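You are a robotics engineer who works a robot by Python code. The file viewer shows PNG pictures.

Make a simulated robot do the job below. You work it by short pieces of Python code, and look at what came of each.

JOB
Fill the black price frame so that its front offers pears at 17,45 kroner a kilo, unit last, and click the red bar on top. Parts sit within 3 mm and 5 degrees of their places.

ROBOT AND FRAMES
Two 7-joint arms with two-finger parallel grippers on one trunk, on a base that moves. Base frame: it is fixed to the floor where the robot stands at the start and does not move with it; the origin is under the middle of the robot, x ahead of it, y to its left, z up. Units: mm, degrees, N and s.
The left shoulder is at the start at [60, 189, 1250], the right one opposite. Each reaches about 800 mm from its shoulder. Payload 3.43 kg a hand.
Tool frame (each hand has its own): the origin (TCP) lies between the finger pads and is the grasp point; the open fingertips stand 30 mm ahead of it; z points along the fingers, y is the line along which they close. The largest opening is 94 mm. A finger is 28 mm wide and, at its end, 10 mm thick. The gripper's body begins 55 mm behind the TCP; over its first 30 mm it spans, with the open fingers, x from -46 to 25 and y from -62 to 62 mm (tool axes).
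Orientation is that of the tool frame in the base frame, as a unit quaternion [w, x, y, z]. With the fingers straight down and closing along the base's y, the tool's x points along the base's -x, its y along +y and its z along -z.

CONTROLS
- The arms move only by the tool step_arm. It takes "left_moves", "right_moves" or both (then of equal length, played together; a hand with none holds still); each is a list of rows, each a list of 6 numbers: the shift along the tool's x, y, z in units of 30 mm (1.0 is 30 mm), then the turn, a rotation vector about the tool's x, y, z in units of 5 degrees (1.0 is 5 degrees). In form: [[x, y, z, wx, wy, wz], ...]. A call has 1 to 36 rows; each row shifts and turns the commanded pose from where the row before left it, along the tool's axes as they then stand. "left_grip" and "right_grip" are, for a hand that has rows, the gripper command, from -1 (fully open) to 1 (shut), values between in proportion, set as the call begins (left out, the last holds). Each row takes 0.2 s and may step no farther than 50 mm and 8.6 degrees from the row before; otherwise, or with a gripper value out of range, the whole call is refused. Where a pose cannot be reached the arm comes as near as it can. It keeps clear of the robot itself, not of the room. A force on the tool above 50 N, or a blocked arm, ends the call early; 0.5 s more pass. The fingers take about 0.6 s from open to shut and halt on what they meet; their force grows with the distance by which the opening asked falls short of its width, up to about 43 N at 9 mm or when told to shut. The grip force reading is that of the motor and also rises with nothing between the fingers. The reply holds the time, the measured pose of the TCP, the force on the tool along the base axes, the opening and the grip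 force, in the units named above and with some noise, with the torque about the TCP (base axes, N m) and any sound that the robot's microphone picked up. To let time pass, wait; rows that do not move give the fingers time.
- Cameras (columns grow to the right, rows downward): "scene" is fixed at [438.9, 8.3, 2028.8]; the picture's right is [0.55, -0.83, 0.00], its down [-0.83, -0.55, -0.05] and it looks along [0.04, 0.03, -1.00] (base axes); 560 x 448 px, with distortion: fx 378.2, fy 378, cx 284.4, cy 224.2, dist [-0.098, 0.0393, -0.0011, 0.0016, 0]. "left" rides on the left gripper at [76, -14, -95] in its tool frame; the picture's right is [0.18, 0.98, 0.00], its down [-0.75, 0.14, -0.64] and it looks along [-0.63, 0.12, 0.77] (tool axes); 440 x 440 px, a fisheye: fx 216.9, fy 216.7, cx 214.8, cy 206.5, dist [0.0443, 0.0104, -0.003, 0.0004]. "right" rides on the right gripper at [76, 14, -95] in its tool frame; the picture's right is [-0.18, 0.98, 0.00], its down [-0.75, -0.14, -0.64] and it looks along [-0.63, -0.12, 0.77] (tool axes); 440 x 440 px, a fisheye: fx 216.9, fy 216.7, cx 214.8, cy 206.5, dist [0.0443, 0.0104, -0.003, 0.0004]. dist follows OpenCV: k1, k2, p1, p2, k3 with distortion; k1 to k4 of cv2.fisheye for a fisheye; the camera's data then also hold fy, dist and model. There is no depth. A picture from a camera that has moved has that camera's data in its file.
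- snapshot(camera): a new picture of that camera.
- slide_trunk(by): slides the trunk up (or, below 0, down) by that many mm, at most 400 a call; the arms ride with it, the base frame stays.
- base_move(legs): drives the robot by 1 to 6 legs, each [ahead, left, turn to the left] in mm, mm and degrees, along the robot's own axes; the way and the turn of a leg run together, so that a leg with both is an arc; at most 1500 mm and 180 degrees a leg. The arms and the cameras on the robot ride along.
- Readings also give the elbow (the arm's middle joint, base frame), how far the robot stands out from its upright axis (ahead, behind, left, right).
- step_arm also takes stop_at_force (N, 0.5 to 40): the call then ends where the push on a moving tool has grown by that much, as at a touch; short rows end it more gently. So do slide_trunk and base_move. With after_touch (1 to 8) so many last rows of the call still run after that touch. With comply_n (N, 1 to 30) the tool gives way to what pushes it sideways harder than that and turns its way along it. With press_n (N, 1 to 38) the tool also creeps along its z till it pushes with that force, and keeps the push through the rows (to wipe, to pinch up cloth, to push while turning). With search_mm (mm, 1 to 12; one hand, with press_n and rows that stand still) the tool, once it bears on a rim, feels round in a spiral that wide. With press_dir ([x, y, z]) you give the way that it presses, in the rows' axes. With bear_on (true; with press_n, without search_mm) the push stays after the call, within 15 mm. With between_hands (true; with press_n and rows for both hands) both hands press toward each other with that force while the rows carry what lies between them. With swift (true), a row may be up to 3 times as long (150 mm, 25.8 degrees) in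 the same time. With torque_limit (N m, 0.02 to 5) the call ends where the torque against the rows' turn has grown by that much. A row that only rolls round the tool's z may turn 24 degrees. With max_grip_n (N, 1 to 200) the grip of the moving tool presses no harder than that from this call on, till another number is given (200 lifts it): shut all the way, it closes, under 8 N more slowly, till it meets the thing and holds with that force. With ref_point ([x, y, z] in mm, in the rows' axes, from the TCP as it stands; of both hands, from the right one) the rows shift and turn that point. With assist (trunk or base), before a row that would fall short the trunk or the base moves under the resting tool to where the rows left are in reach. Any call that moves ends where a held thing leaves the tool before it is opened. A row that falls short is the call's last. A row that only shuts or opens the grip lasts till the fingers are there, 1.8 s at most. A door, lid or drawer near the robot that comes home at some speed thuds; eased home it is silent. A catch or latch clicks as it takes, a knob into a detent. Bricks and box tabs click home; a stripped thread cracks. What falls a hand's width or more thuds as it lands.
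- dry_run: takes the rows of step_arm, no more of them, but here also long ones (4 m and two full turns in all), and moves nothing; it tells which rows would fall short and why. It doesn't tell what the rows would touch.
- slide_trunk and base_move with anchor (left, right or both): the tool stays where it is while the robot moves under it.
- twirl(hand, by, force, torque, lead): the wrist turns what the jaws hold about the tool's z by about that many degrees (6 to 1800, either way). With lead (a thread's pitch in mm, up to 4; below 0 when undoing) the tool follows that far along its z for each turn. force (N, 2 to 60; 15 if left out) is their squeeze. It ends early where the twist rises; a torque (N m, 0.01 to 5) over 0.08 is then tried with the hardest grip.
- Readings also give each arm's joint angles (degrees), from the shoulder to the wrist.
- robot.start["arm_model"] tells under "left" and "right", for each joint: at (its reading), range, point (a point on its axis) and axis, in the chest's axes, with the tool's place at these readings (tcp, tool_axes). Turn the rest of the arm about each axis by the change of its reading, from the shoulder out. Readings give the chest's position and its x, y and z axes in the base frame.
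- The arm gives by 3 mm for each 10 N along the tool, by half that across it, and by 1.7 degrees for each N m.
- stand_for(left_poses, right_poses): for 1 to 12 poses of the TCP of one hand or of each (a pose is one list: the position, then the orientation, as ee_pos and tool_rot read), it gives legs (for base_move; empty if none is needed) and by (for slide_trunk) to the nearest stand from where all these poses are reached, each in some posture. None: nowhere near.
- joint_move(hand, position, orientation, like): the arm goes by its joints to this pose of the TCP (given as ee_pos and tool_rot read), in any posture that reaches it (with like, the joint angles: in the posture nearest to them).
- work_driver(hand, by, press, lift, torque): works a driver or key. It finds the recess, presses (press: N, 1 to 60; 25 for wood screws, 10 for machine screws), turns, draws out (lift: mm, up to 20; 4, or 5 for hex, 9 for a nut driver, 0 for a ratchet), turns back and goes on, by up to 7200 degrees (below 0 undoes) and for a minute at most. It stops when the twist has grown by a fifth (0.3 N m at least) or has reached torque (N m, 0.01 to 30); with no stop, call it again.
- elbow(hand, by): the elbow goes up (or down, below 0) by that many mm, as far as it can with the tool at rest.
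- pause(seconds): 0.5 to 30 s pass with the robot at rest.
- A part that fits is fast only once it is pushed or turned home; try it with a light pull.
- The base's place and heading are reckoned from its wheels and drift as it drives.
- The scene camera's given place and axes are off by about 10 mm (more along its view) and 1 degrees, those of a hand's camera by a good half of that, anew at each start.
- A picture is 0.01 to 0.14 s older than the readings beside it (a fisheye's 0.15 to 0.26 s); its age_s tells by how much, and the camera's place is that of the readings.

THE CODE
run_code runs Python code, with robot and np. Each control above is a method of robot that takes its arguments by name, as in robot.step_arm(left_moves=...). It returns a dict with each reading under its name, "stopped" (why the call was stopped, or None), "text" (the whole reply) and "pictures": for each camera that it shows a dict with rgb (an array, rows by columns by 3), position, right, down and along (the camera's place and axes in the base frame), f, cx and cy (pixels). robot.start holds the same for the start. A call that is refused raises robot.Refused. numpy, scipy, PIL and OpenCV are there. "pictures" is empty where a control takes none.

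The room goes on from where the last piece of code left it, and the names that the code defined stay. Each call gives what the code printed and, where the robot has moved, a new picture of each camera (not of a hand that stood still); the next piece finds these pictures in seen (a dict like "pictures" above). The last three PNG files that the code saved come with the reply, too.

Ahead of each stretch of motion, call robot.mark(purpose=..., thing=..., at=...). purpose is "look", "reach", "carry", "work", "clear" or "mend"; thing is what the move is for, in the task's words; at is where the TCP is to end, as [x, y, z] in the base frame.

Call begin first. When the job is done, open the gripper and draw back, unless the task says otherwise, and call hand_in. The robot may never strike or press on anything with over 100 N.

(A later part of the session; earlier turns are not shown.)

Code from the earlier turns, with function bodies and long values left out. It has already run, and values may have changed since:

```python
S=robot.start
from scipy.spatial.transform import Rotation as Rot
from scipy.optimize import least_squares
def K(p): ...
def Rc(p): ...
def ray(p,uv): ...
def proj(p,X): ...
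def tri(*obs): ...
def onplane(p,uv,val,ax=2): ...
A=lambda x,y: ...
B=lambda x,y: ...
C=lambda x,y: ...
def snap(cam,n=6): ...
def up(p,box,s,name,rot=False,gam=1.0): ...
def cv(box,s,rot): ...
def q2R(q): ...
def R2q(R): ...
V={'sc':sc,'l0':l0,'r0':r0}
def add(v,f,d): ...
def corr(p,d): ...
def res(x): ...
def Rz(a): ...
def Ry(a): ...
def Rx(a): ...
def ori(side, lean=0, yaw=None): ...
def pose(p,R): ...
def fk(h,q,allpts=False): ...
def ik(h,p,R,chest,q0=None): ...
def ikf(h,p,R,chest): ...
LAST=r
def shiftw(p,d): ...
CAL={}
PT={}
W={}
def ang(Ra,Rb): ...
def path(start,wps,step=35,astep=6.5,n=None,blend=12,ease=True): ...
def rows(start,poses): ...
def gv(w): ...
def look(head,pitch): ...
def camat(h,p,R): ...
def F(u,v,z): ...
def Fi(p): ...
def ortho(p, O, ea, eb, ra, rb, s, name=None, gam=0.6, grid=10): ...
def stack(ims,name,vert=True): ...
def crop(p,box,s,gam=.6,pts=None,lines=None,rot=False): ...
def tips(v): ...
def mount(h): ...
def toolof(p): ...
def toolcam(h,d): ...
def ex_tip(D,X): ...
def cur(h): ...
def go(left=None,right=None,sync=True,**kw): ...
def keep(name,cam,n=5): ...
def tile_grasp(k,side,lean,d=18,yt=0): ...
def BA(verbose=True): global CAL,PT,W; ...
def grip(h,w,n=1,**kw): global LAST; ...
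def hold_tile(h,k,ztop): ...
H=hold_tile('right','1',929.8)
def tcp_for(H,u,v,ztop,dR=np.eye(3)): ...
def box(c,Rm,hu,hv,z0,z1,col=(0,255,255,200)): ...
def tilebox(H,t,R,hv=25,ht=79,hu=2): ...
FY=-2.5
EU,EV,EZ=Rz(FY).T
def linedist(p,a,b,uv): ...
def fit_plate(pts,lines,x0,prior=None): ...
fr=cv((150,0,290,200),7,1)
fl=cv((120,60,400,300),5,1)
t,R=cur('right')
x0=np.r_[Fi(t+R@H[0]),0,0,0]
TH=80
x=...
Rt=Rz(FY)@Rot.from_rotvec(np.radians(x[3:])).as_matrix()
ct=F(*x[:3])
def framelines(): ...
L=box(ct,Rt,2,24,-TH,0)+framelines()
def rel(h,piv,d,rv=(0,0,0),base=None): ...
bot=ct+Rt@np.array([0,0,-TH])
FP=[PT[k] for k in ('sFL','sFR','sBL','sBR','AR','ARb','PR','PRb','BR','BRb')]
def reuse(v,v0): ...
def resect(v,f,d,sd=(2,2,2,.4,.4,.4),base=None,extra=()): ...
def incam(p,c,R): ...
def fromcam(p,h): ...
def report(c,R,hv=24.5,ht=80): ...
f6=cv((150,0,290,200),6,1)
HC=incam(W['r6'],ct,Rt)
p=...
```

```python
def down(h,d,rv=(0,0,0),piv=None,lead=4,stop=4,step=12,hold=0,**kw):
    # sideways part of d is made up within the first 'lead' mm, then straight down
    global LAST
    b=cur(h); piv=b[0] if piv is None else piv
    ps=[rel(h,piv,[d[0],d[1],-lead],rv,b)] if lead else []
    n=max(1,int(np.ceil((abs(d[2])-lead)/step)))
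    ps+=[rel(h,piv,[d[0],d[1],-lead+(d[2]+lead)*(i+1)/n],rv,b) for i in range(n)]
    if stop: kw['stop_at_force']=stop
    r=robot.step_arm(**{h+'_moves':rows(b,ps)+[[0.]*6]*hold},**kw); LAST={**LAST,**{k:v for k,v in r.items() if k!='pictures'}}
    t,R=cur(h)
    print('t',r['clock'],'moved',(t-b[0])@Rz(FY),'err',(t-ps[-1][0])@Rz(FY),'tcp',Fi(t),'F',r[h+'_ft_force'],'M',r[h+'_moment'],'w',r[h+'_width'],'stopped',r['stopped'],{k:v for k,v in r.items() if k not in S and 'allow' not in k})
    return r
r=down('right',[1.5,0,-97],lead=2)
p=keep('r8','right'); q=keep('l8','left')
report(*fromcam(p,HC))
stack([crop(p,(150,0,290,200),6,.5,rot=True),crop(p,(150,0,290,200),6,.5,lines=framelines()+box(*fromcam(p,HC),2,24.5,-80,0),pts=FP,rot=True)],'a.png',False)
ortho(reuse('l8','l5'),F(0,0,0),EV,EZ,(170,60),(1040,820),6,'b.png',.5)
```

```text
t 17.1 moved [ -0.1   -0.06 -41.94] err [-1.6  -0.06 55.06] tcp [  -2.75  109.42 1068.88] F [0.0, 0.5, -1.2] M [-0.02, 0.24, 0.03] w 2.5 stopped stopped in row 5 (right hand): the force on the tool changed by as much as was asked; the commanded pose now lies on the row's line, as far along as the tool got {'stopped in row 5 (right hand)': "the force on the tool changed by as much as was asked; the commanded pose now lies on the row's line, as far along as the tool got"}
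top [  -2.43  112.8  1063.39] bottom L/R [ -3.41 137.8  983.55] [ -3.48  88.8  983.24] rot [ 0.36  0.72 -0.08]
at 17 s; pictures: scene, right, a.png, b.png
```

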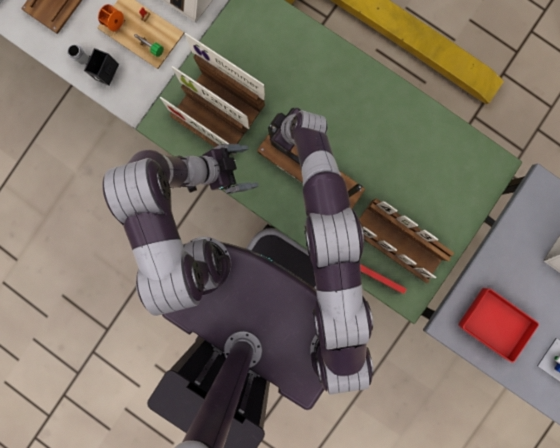

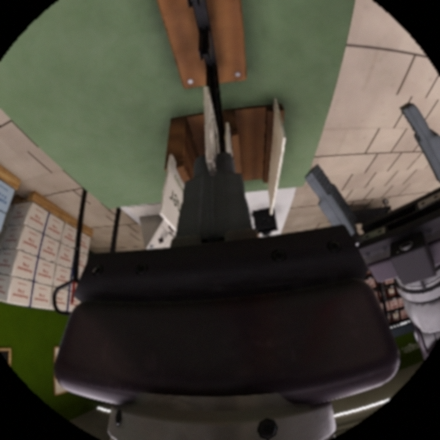

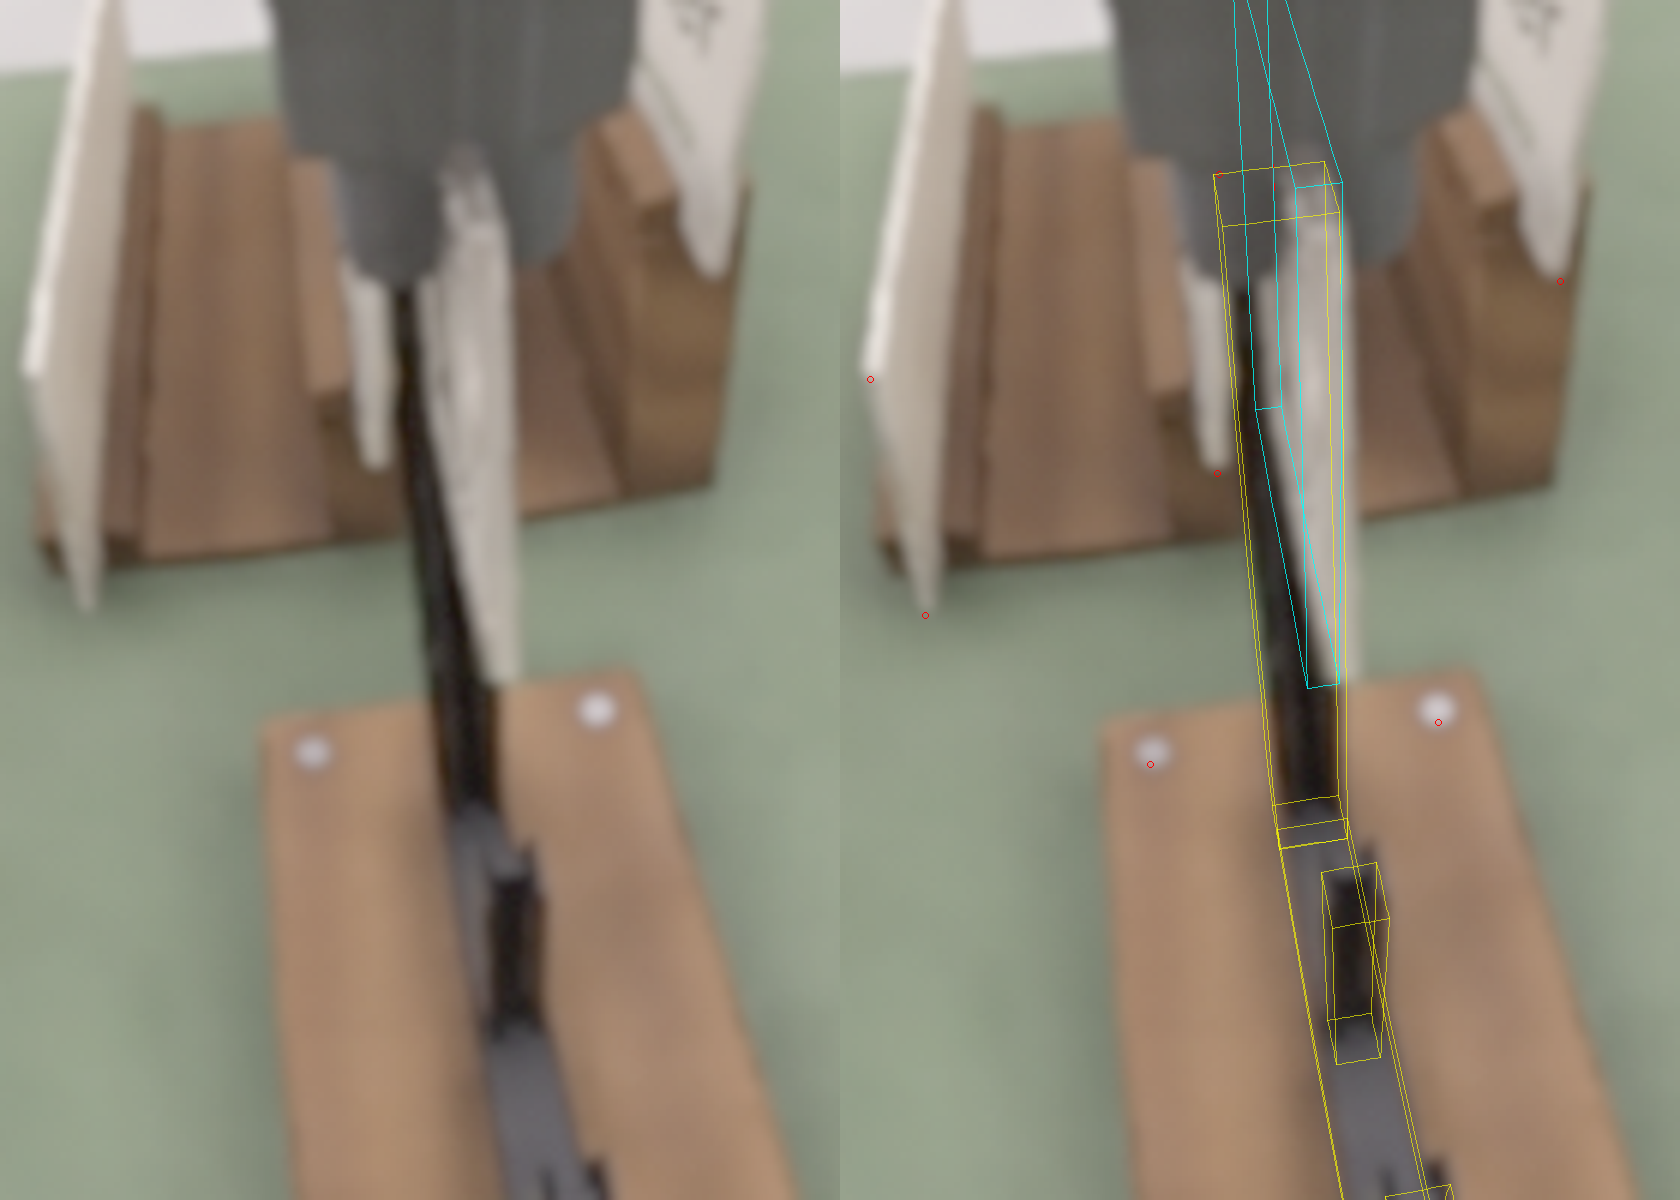

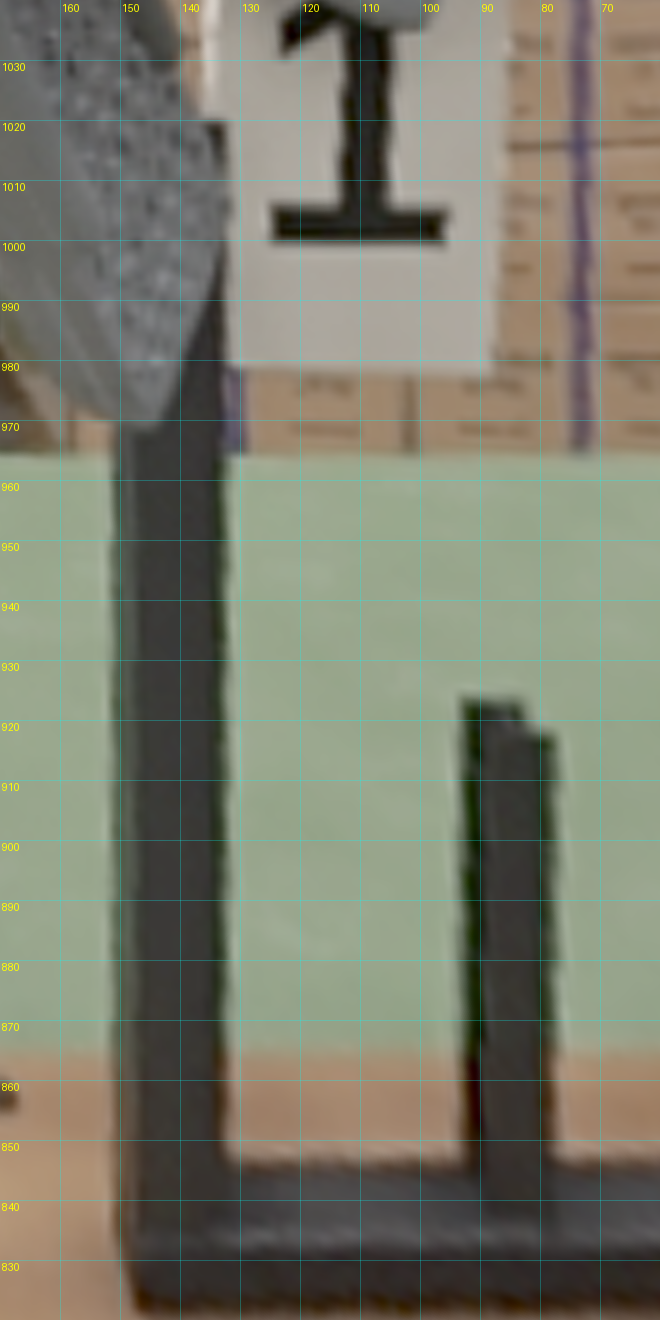

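```python
p=resect('r8',f6,{'sFL':(312,752),'sBL':(597,709),'AR':(32,375),'ARb':(89,610),'PRb':(377,470),'BRb':(714,278),'d1b':(532,842)})
t,R=toolof(corr(W['r8'],-CAL['right'])); print('tool',Fi(t),Fi(t+29.5*R[:,2]),'y axis',R[:,1]@Rz(FY))
print(V['l5']['tcp'],V['l7']['tcp'],V['l8']['tcp'])
crop(W['l8'],(120,60,400,300),5,.6,rot=True).save('b.png')
stack([crop(W[v],(185,70,245,200),11,.7,rot=True) for v in ('r7','r8')],'a.png',False)
```

```text
r8 resect [-1.15  1.68 -3.17  0.33  0.01  0.27] world shift [ 0.93 -2.21  2.9 ] res [ 0.  -0.6  0.2 -0.7 -0.1 -0.2  0.1  0.2  0.1  0.4 -0.2  0.3 -0.1  0.2]
tool [  -1.98  106.83 1071.17] [  -1.11  118.02 1043.89] y axis [-1.   -0.   -0.03]
[ 525.16  217.55 1034.57] [ 525.06  217.74 1034.52] [ 524.97  217.75 1034.62]
at 17 s; pictures: b.png, a.png
```

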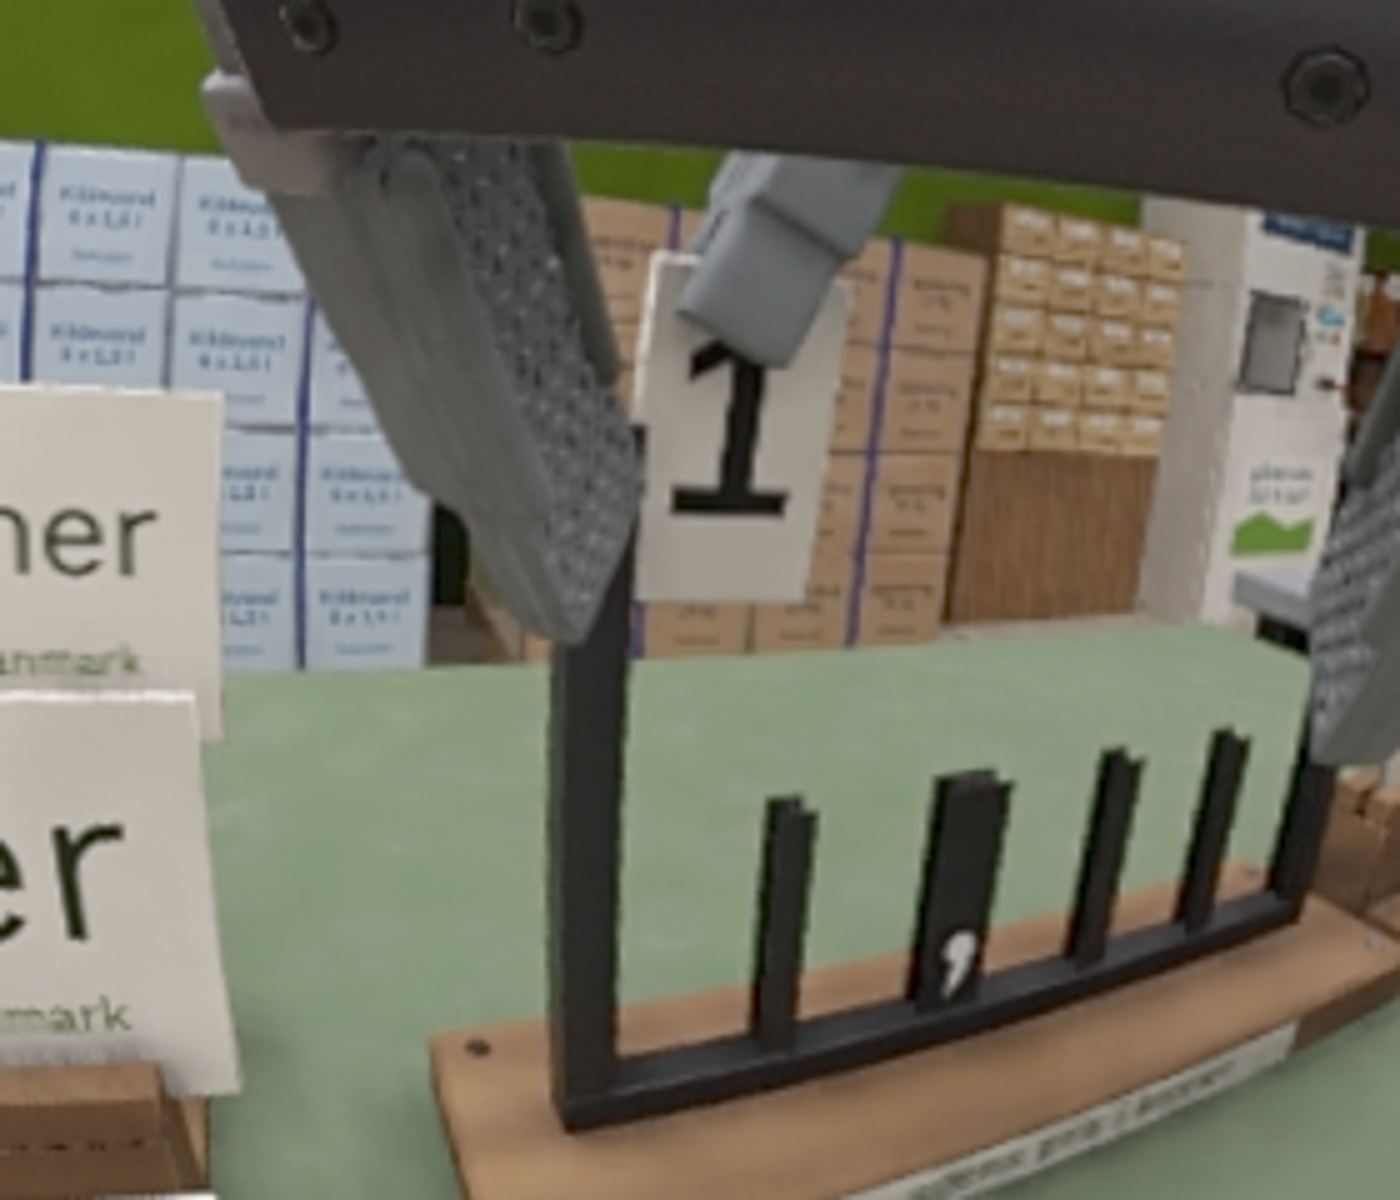

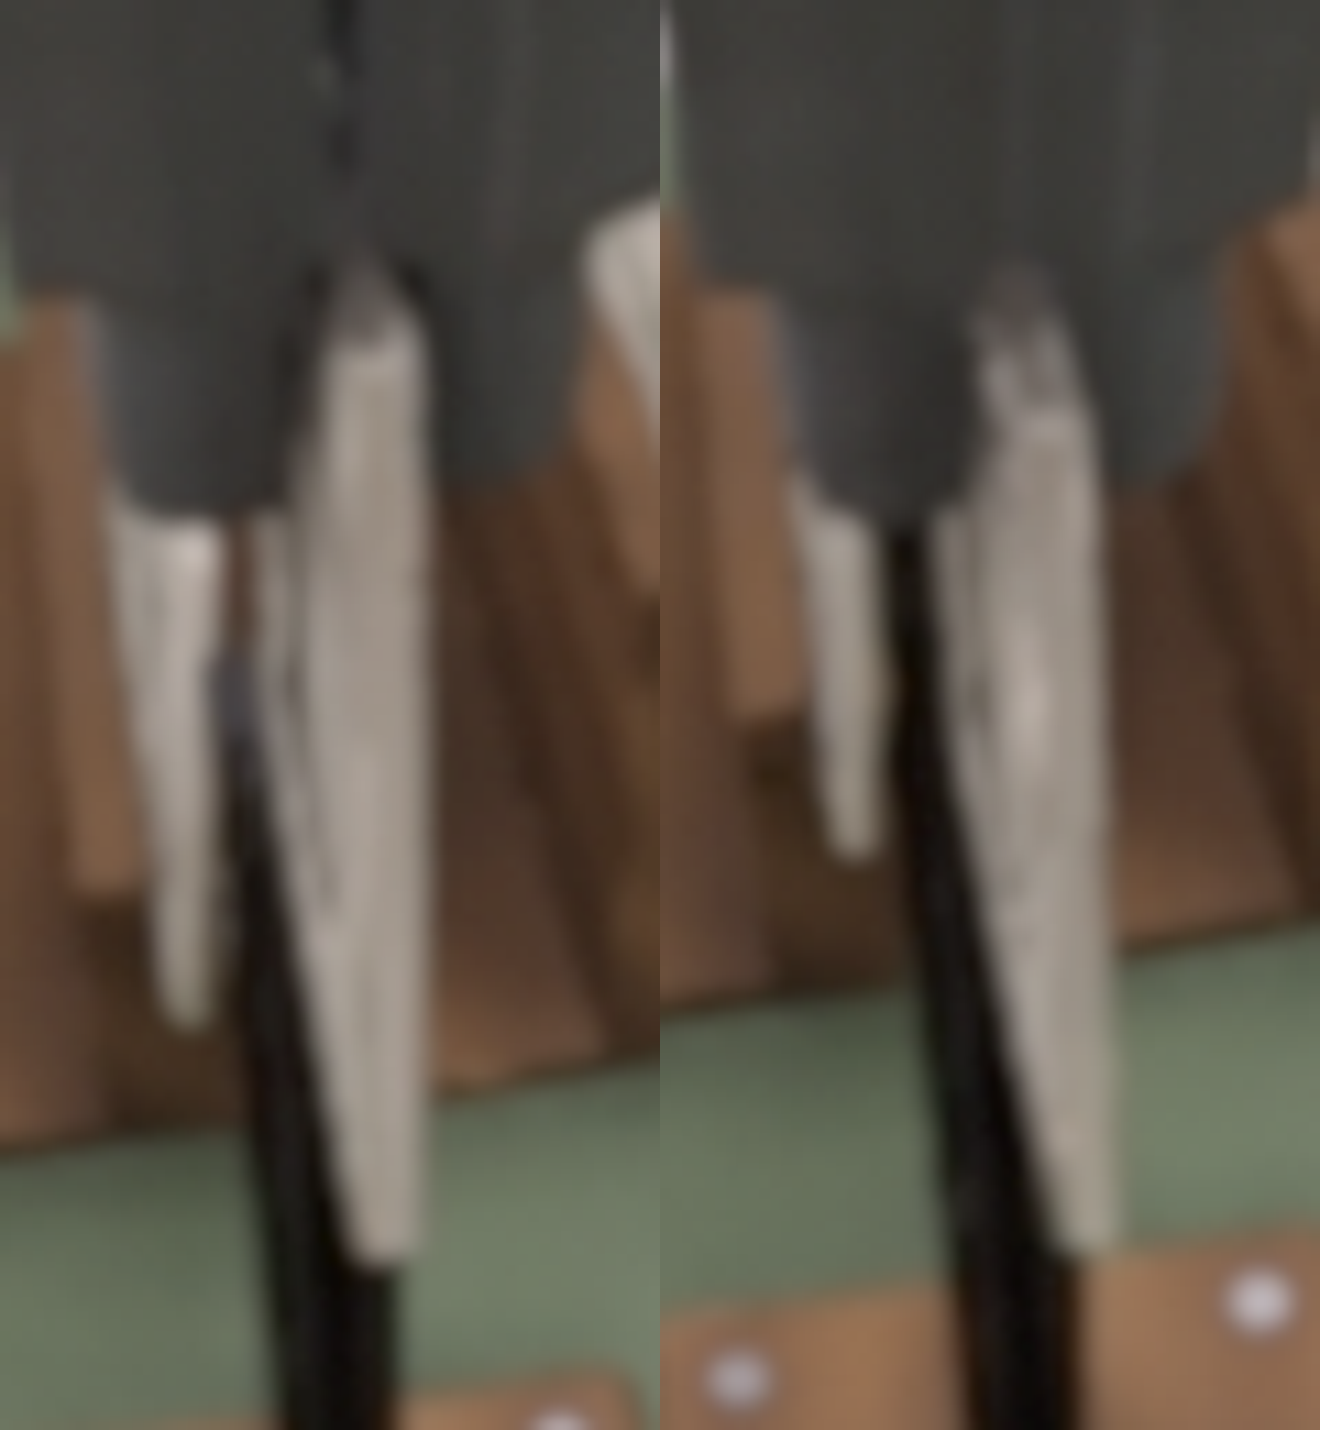

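```python
W['l8']=reuse('l8','l5'); f11=cv((185,70,245,200),11,1)
x0=np.array([-1.8,110,1060,2.5,-1.8,0])
x=fit_plate([('r8',(0,-24.5,0),f11(1045-660,415)),('r8',(0,-24.5,-TH),f11(1087-660,1252)),('l8',(-2,-24.5,-TH),fl(806,600)),('l8',(-2,-24.5,0),fl(855,281)),('l8',(0,24.5,0),fl(657,253))],
 [('l8',(-2,-24,-TH),(-2,24,-TH),fl(640,598))],x0,(x0,[1,5,5,5,.7,.7]))
Rt=Rz(FY)@Rot.from_rotvec(np.radians(x[3:])).as_matrix(); ct=F(*x[:3]); report(ct,Rt)
t,R=cur('right'); print(np.degrees(R[:,1]@Rz(FY)))
```

```text
fit [  -2.03  111.82 1059.45    1.18   -1.2     0.77] sd [0.31 0.24 0.21 0.24 0.24 0.61] 
res [ 0.75 -3.08 -0.48 -2.    0.89  0.79  2.38  3.26  2.82  4.04  0.87 -0.23  0.36 -0.11 -0.26  0.86  1.1 ]
top [  -2.03  111.82 1059.45] bottom L/R [ -0.71 137.98 979.98] [ -0.04  89.   978.98] rot [ 1.18 -1.2   0.77]
[-57.26  -0.09  -2.1 ]
at 17 s; pictures: none, as the robot has not moved
```

```python
x=fit_plate([('l8',(-2,-24.5,-TH),fl(806,600)),('l8',(-2,-24.5,0),fl(855,281)),('l8',(0,24.5,0),fl(657,253))],
 [('l8',(-2,-24,-TH),(-2,24,-TH),fl(640,598))],x0,(np.array([-2,110,1060,2.5,-1.7,0]),[.3,5,5,5,.2,.3]))
Rt=Rz(FY)@Rot.from_rotvec(np.radians(x[3:])).as_matrix(); ct=F(*x[:3]); report(ct,Rt)
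Rp=Rz(FY)@Ry(-1.7)
stack([ortho(W['l8'],F(-4,0,1060)-1060*Rp[:,2],EV,Rp[:,2],(150,70),(1075,965),10,None,.7),ortho(reuse('l7','l5'),F(-4,0,0),EV,EZ,(150,70),(1095,985),10,None,.7)],'a.png',False)
```

```text
fit [  -1.83  110.29 1058.48    1.49   -1.8     0.  ] sd [0.29 0.35 0.24 0.36 0.2  0.29] 
res [-0.24 -0.82 -0.25  0.55  0.08  1.76  1.76  0.57  0.06 -0.3  -0.2  -0.51  0.  ]
top [  -1.83  110.29 1058.48] bottom L/R [  0.68 136.85 979.18] [  0.7   87.87 977.91] rot [ 1.49 -1.8   0.  ]
at 17 s; pictures: a.png
```

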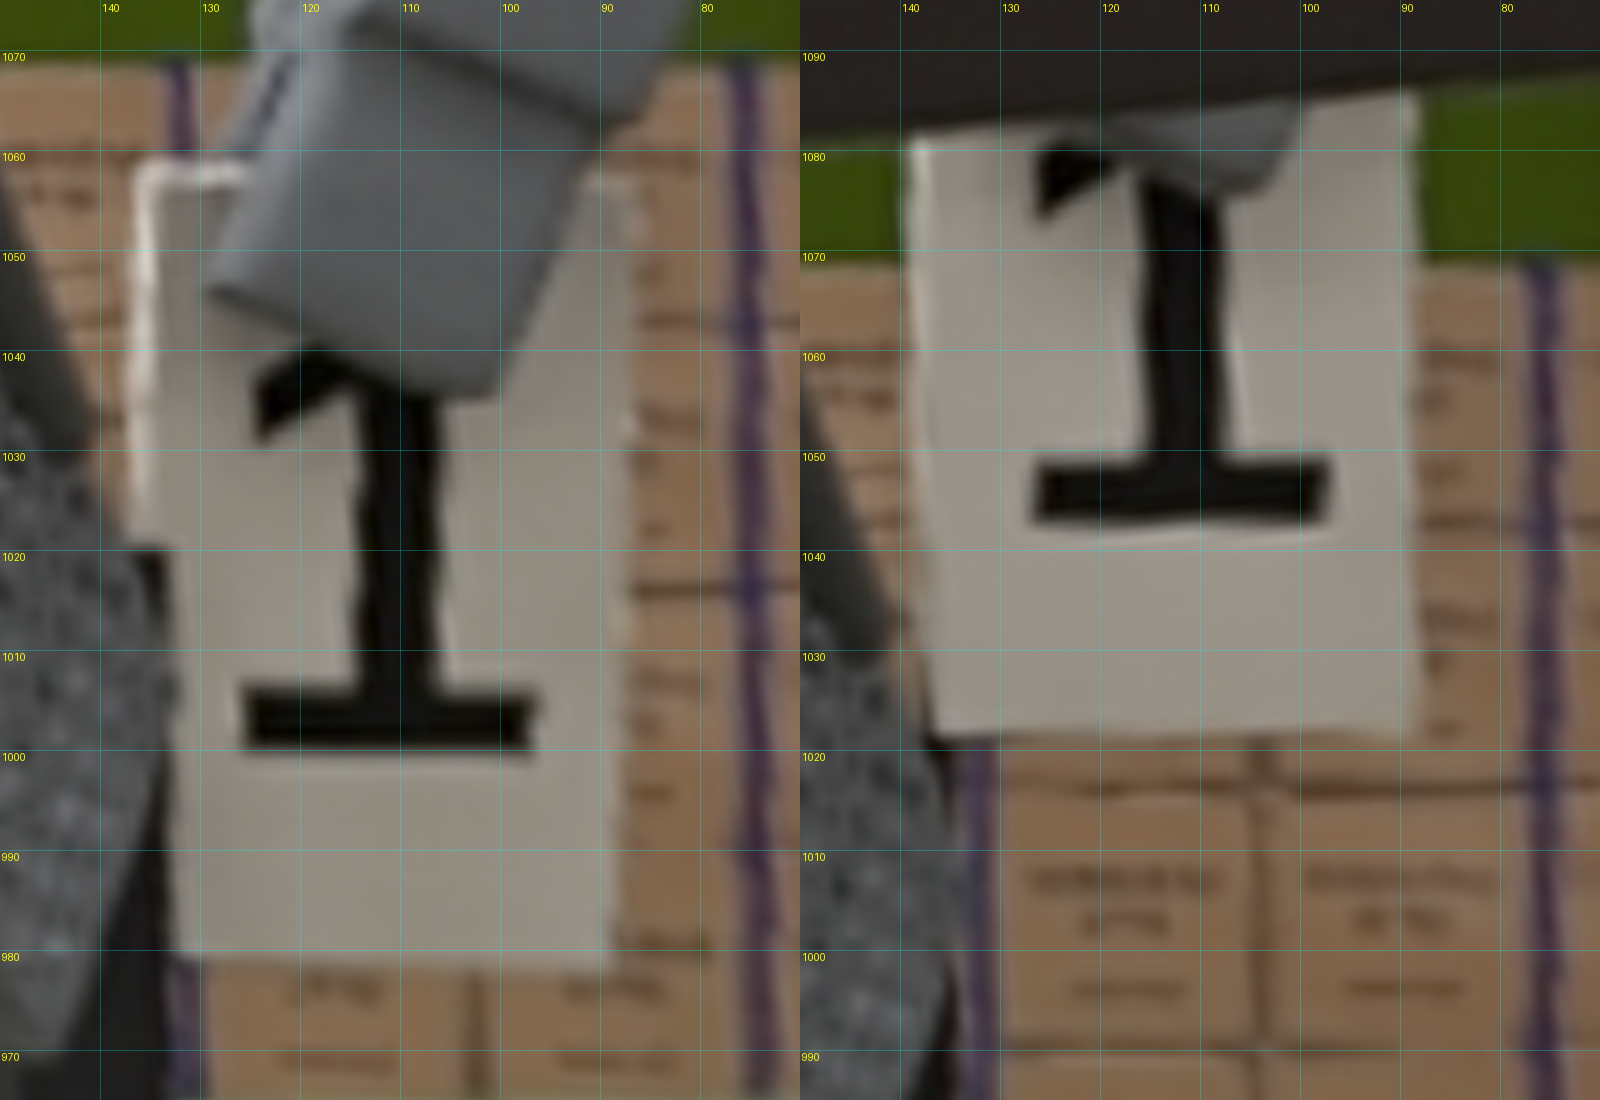

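```python
r=down('right',[0.2,0.1,-52],rv=(-1.4,2.5,0),piv=F(-.3,111.8,1005),lead=6,stop=6)
p=keep('r9','right'); q=keep('l9','left'); W['l9']=reuse('l9','l5')
t,R=cur('right'); print(np.degrees(R[:,1]@Rz(FY)))
stack([crop(p,(150,0,290,200),6,.5,rot=True),crop(p,(150,0,290,200),6,.5,lines=framelines()+box(F(0,112,1006),Rz(FY),2,24,-80,0),pts=FP,rot=True)],'a.png',False)
ortho(W['l9'],F(0,0,0),EV,EZ,(160,60),(1030,880),9,'b.png',.5)
```

```text
t 19.9 moved [  2.99   2.11 -43.81] err [0.   0.44 8.11] tcp [   0.24  111.52 1025.08] F [-5.2, 0.2, -0.7] M [-0.02, 0.19, 0.13] w 2.5 stopped stopped in row 5 (right hand): the force on the tool changed by as much as was asked; the commanded pose now lies on the row's line, as far along as the tool got {'stopped in row 5 (right hand)': "the force on the tool changed by as much as was asked; the commanded pose now lies on the row's line, as far along as the tool got"}
[-57.3   -0.27  -0.  ]
at 20 s; pictures: scene, right, a.png, b.png
```

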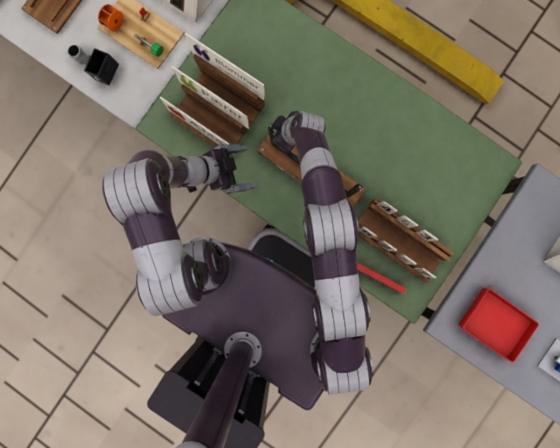

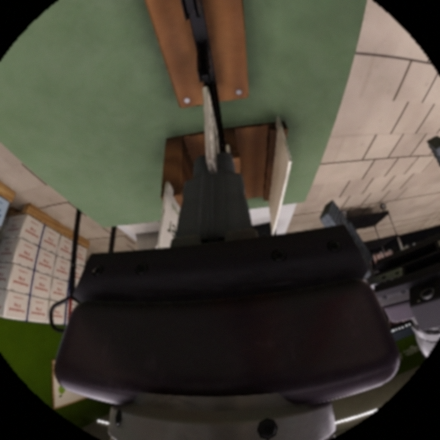

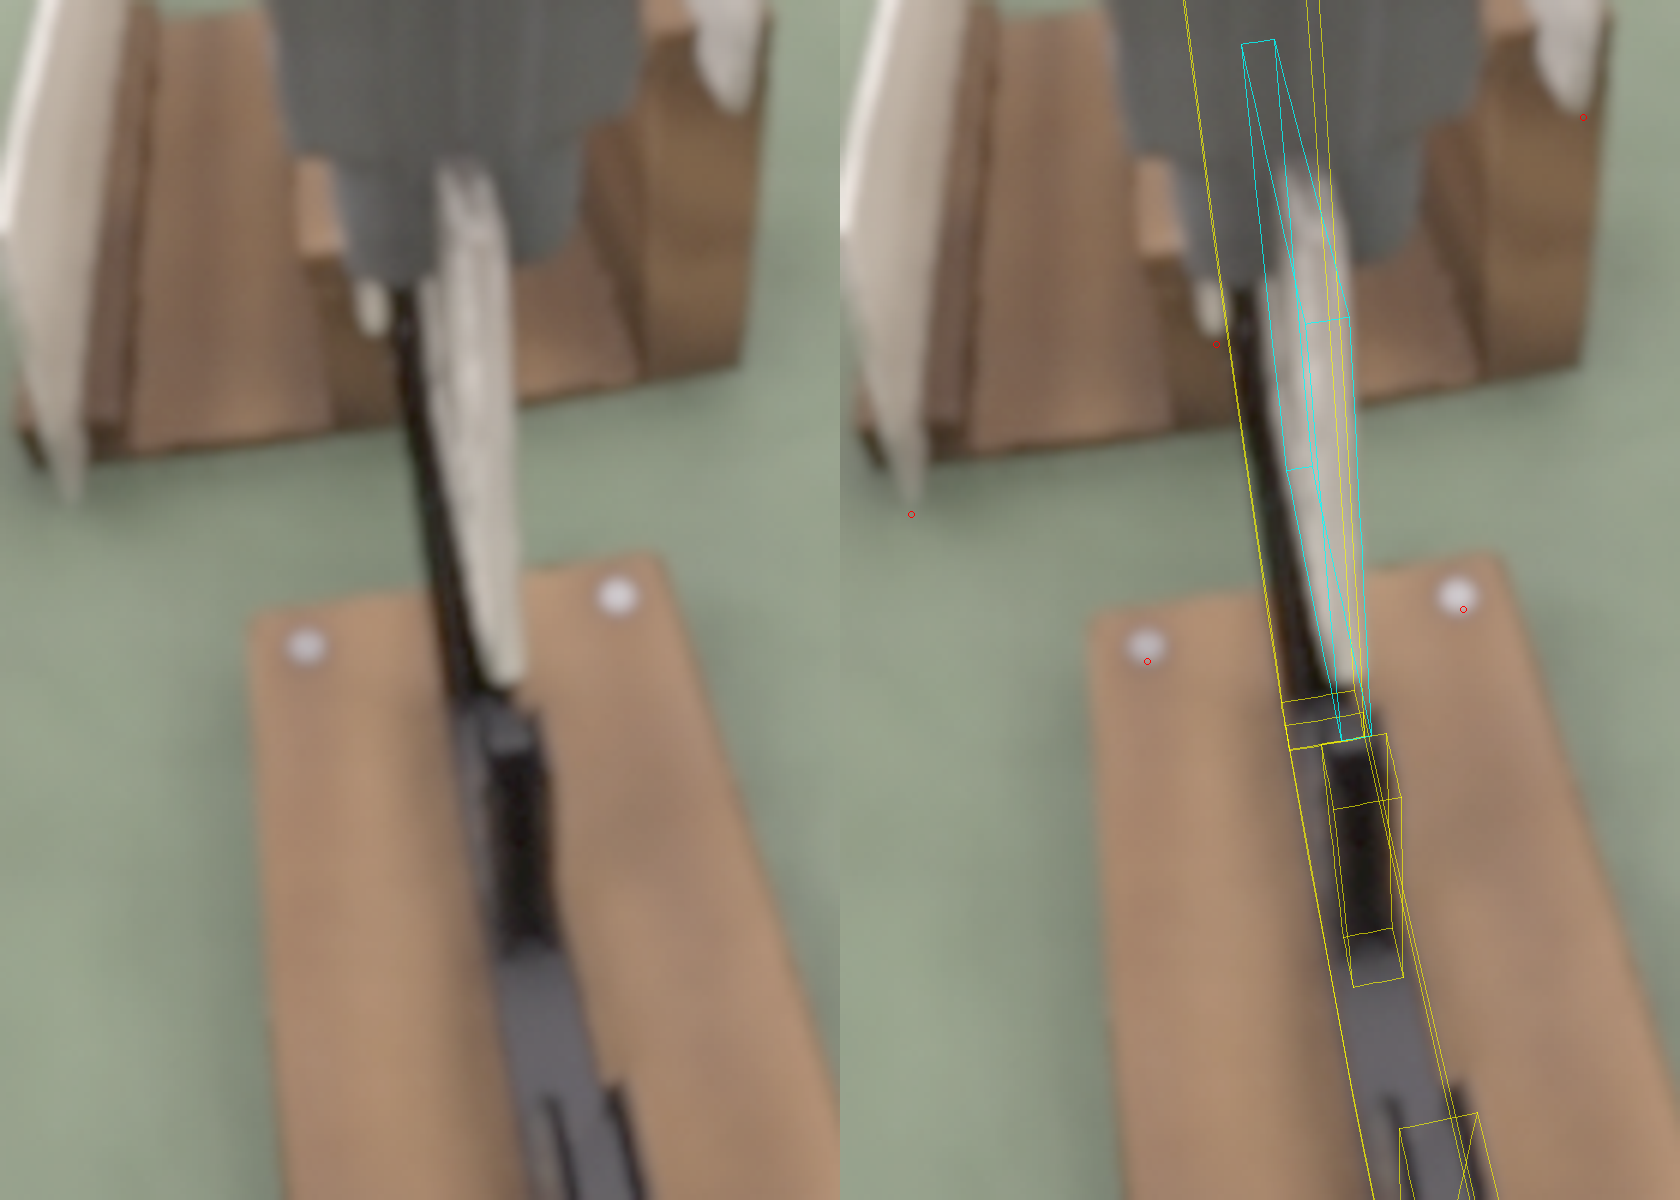

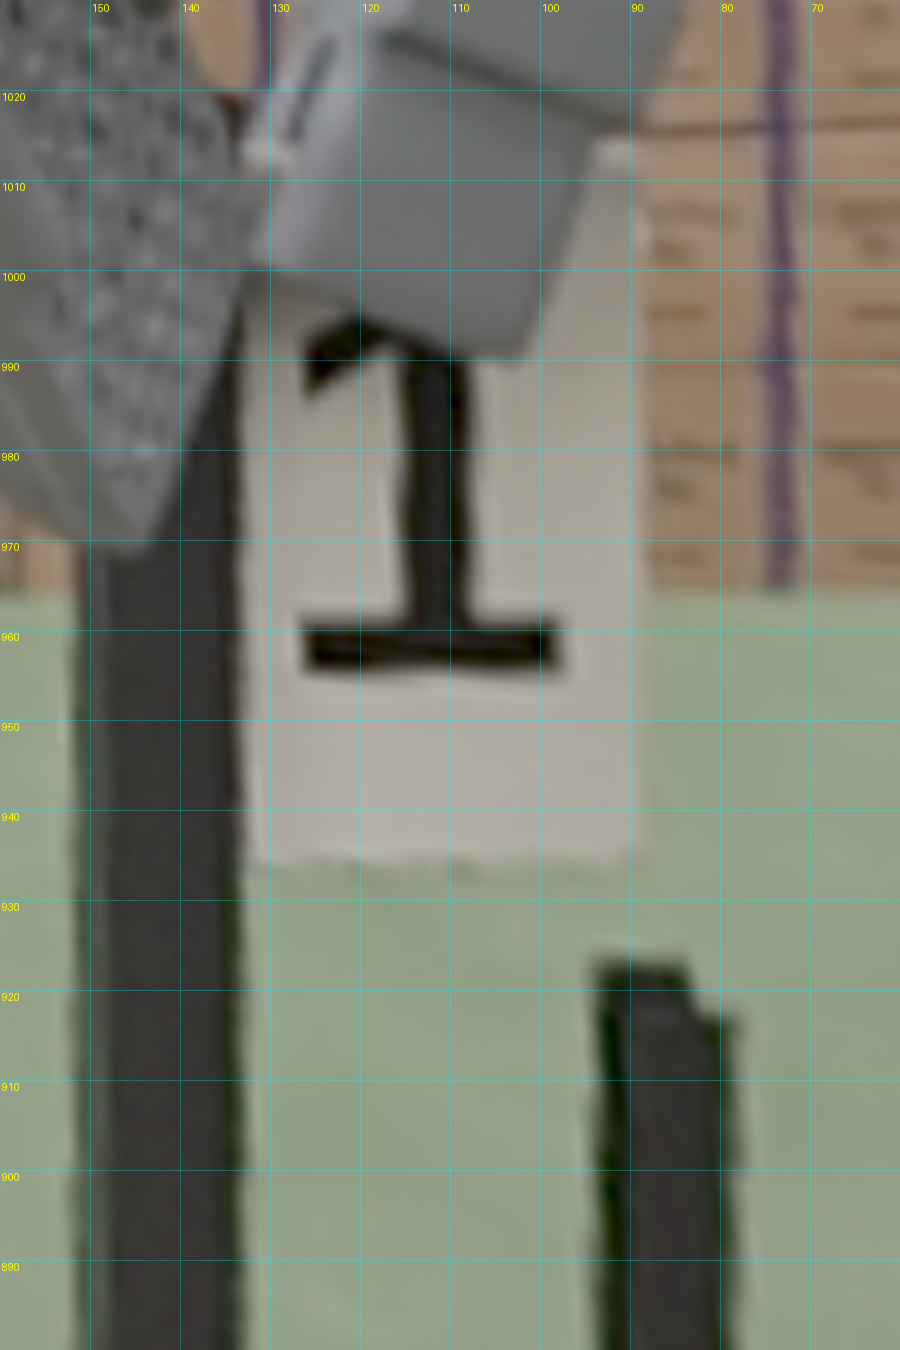

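```python
r=down('right',[-1.3,-0.3,-93],lead=3,stop=8)
p=keep('r10','right'); q=keep('l10','left'); W['l10']=reuse('l10','l5')
crop(p,(120,0,320,220),5,.5,rot=True).save('a.png')
ortho(W['l10'],F(0,0,0),EV,EZ,(170,-30),(1050,820),5,'b.png',.5)
```

```text
t 24.0 moved [ -1.35  -1.07 -93.58] err [-0.05 -0.77 -0.58] tcp [ -1.11 110.46 931.5 ] F [-4.5, 0.4, 3.0] M [-0.04, 0.14, 0.03] w 2.5 stopped None {}
at 24 s; pictures: scene, right, a.png, b.png
```

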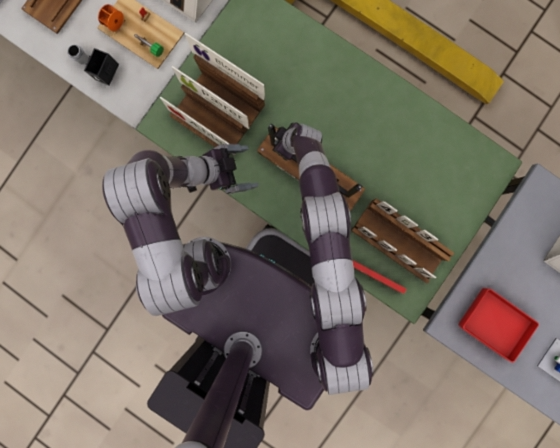

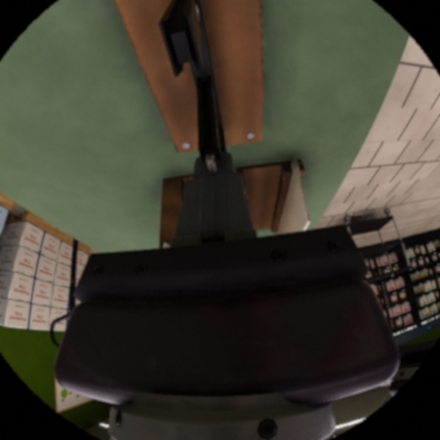

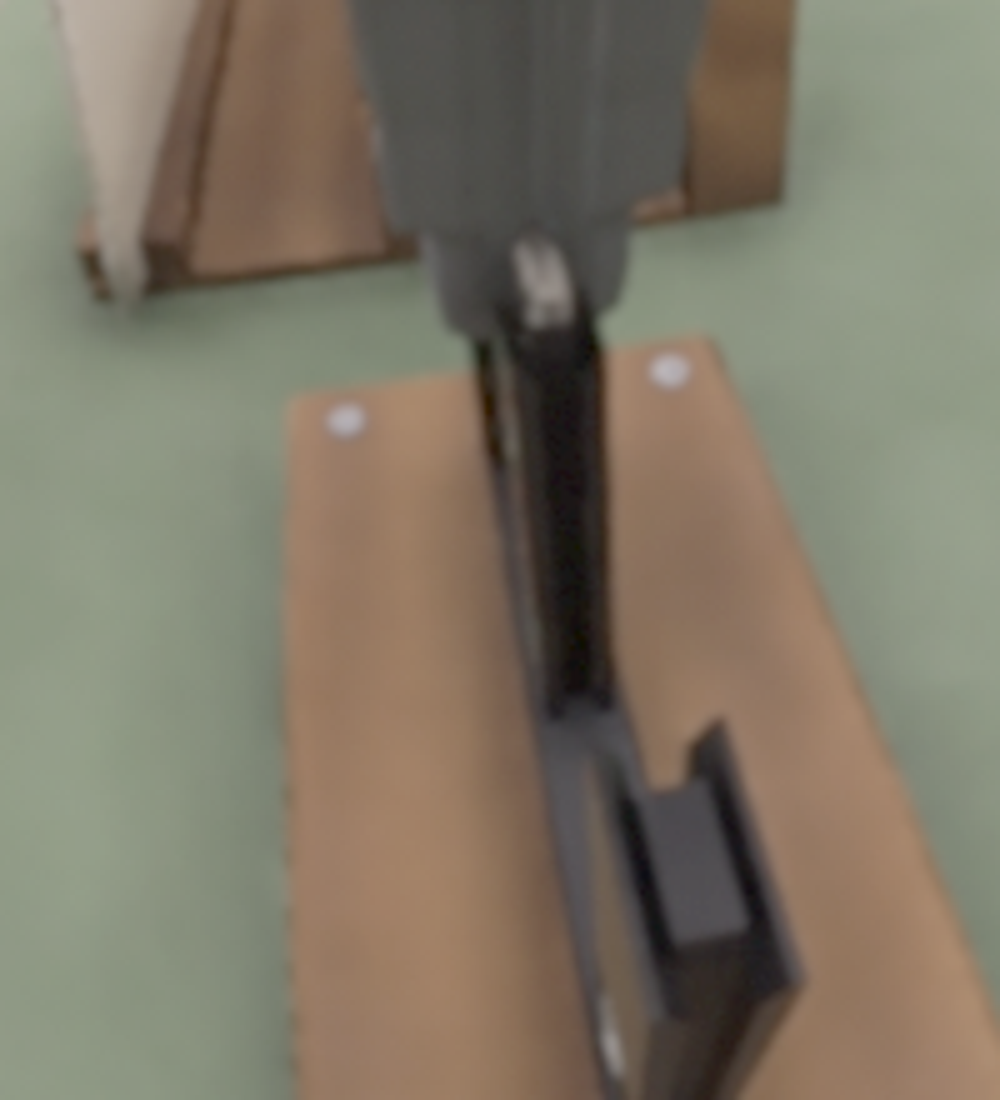

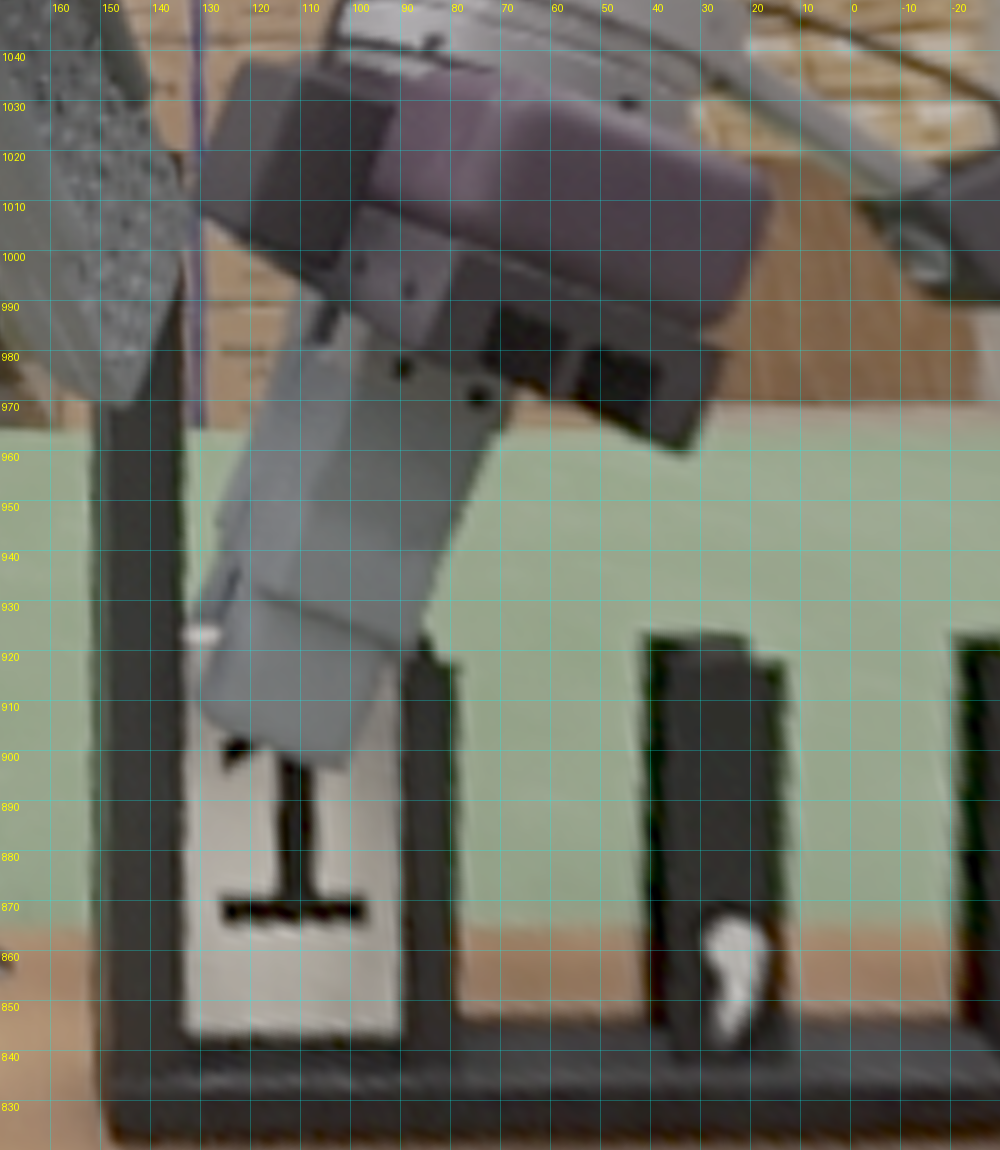

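```python
r=down('right',[-0.7,0,-3.5],lead=0,stop=6)
robot.mark(purpose='clear',thing='digit 1',at=F(0,85,990).tolist())
grip('right',34)
t,R=cur('right')
def tile_grasp(k,side,lean,d=22,yt=0,tilt=4.3):
    top=(PT[k+'L']+PT[k+'R'])/2; Rp=Rz(FY)@Ry(tilt); R=Rp@ori(side,lean,0)
    tip=top-side*yt*EV-d*Rp[:,2]
    return tip-29.5*R[:,2],R
G7=tile_grasp('7',-1,0,23); print(G7[0])
robot.mark(purpose='reach',thing='digit 7',at=G7[0].tolist())
WP=[(t-70*R[:,2],R),(F(-30,-20,1075),ori(-1,10)),(F(-55,-210,1070),ori(-1,3)),(G7[0]-75*G7[1][:,2],G7[1]),G7]
d=go(right=WP,dry=True)
if 'every row' in d['text']:
    r=go(right=WP,step=40)
    p=keep('r11','right'); q=keep('l11','left')
    crop(p,(110,10,380,250),5,.8,pts=[PT[k] for k in ('3L','3R','7L','7R','sL','sR','2L','2R','rB','rF','barL','barR','4L','4R','kL','kR')]+tips('r11'),rot=True).save('a.png')
    ortho(q,F(0,0,0),EV,EZ,(170,-30),(950,820),5,'b.png',.5)
```

```text
t 24.5 moved [-0.03  0.04 -0.08] err [0.67 0.04 3.42] tcp [ -1.13 110.5  931.43] F [-3.6, 0.8, 7.3] M [-0.09, 0.21, 0.03] w 2.5 stopped None {}
t 26.1 w 33.8 0.0 F [0.8, -0.6, 0.3] M [0.0, -0.01, -0.01] None {'left_mean force': [-0.06, -0.02, -0.1], 'right_mean force': [-0.99, 0.03, 0.08]}
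[ 572.72 -403.74  894.58]
23 rows: every row is in reach
right t 31.2 pos [ 571.93 -404.53  889.92] err [-0.79 -0.79 -4.67] rot err [ 0.13 -0.25 -0.35] F [-1.1, 0.3, 0.2] M [-0.03, 0.0, 0.0] w 33.8 0.2 q [29.1, 47.0, 30.7, 92.2, -7.1, 13.8, -109.4]
stopped None {"right joints allow a turn about the tool's z of": [280.0, -60.0]} chest [212.8, -40.3, 1244.7]
at 31 s; pictures: scene, right, a.png, b.png
```

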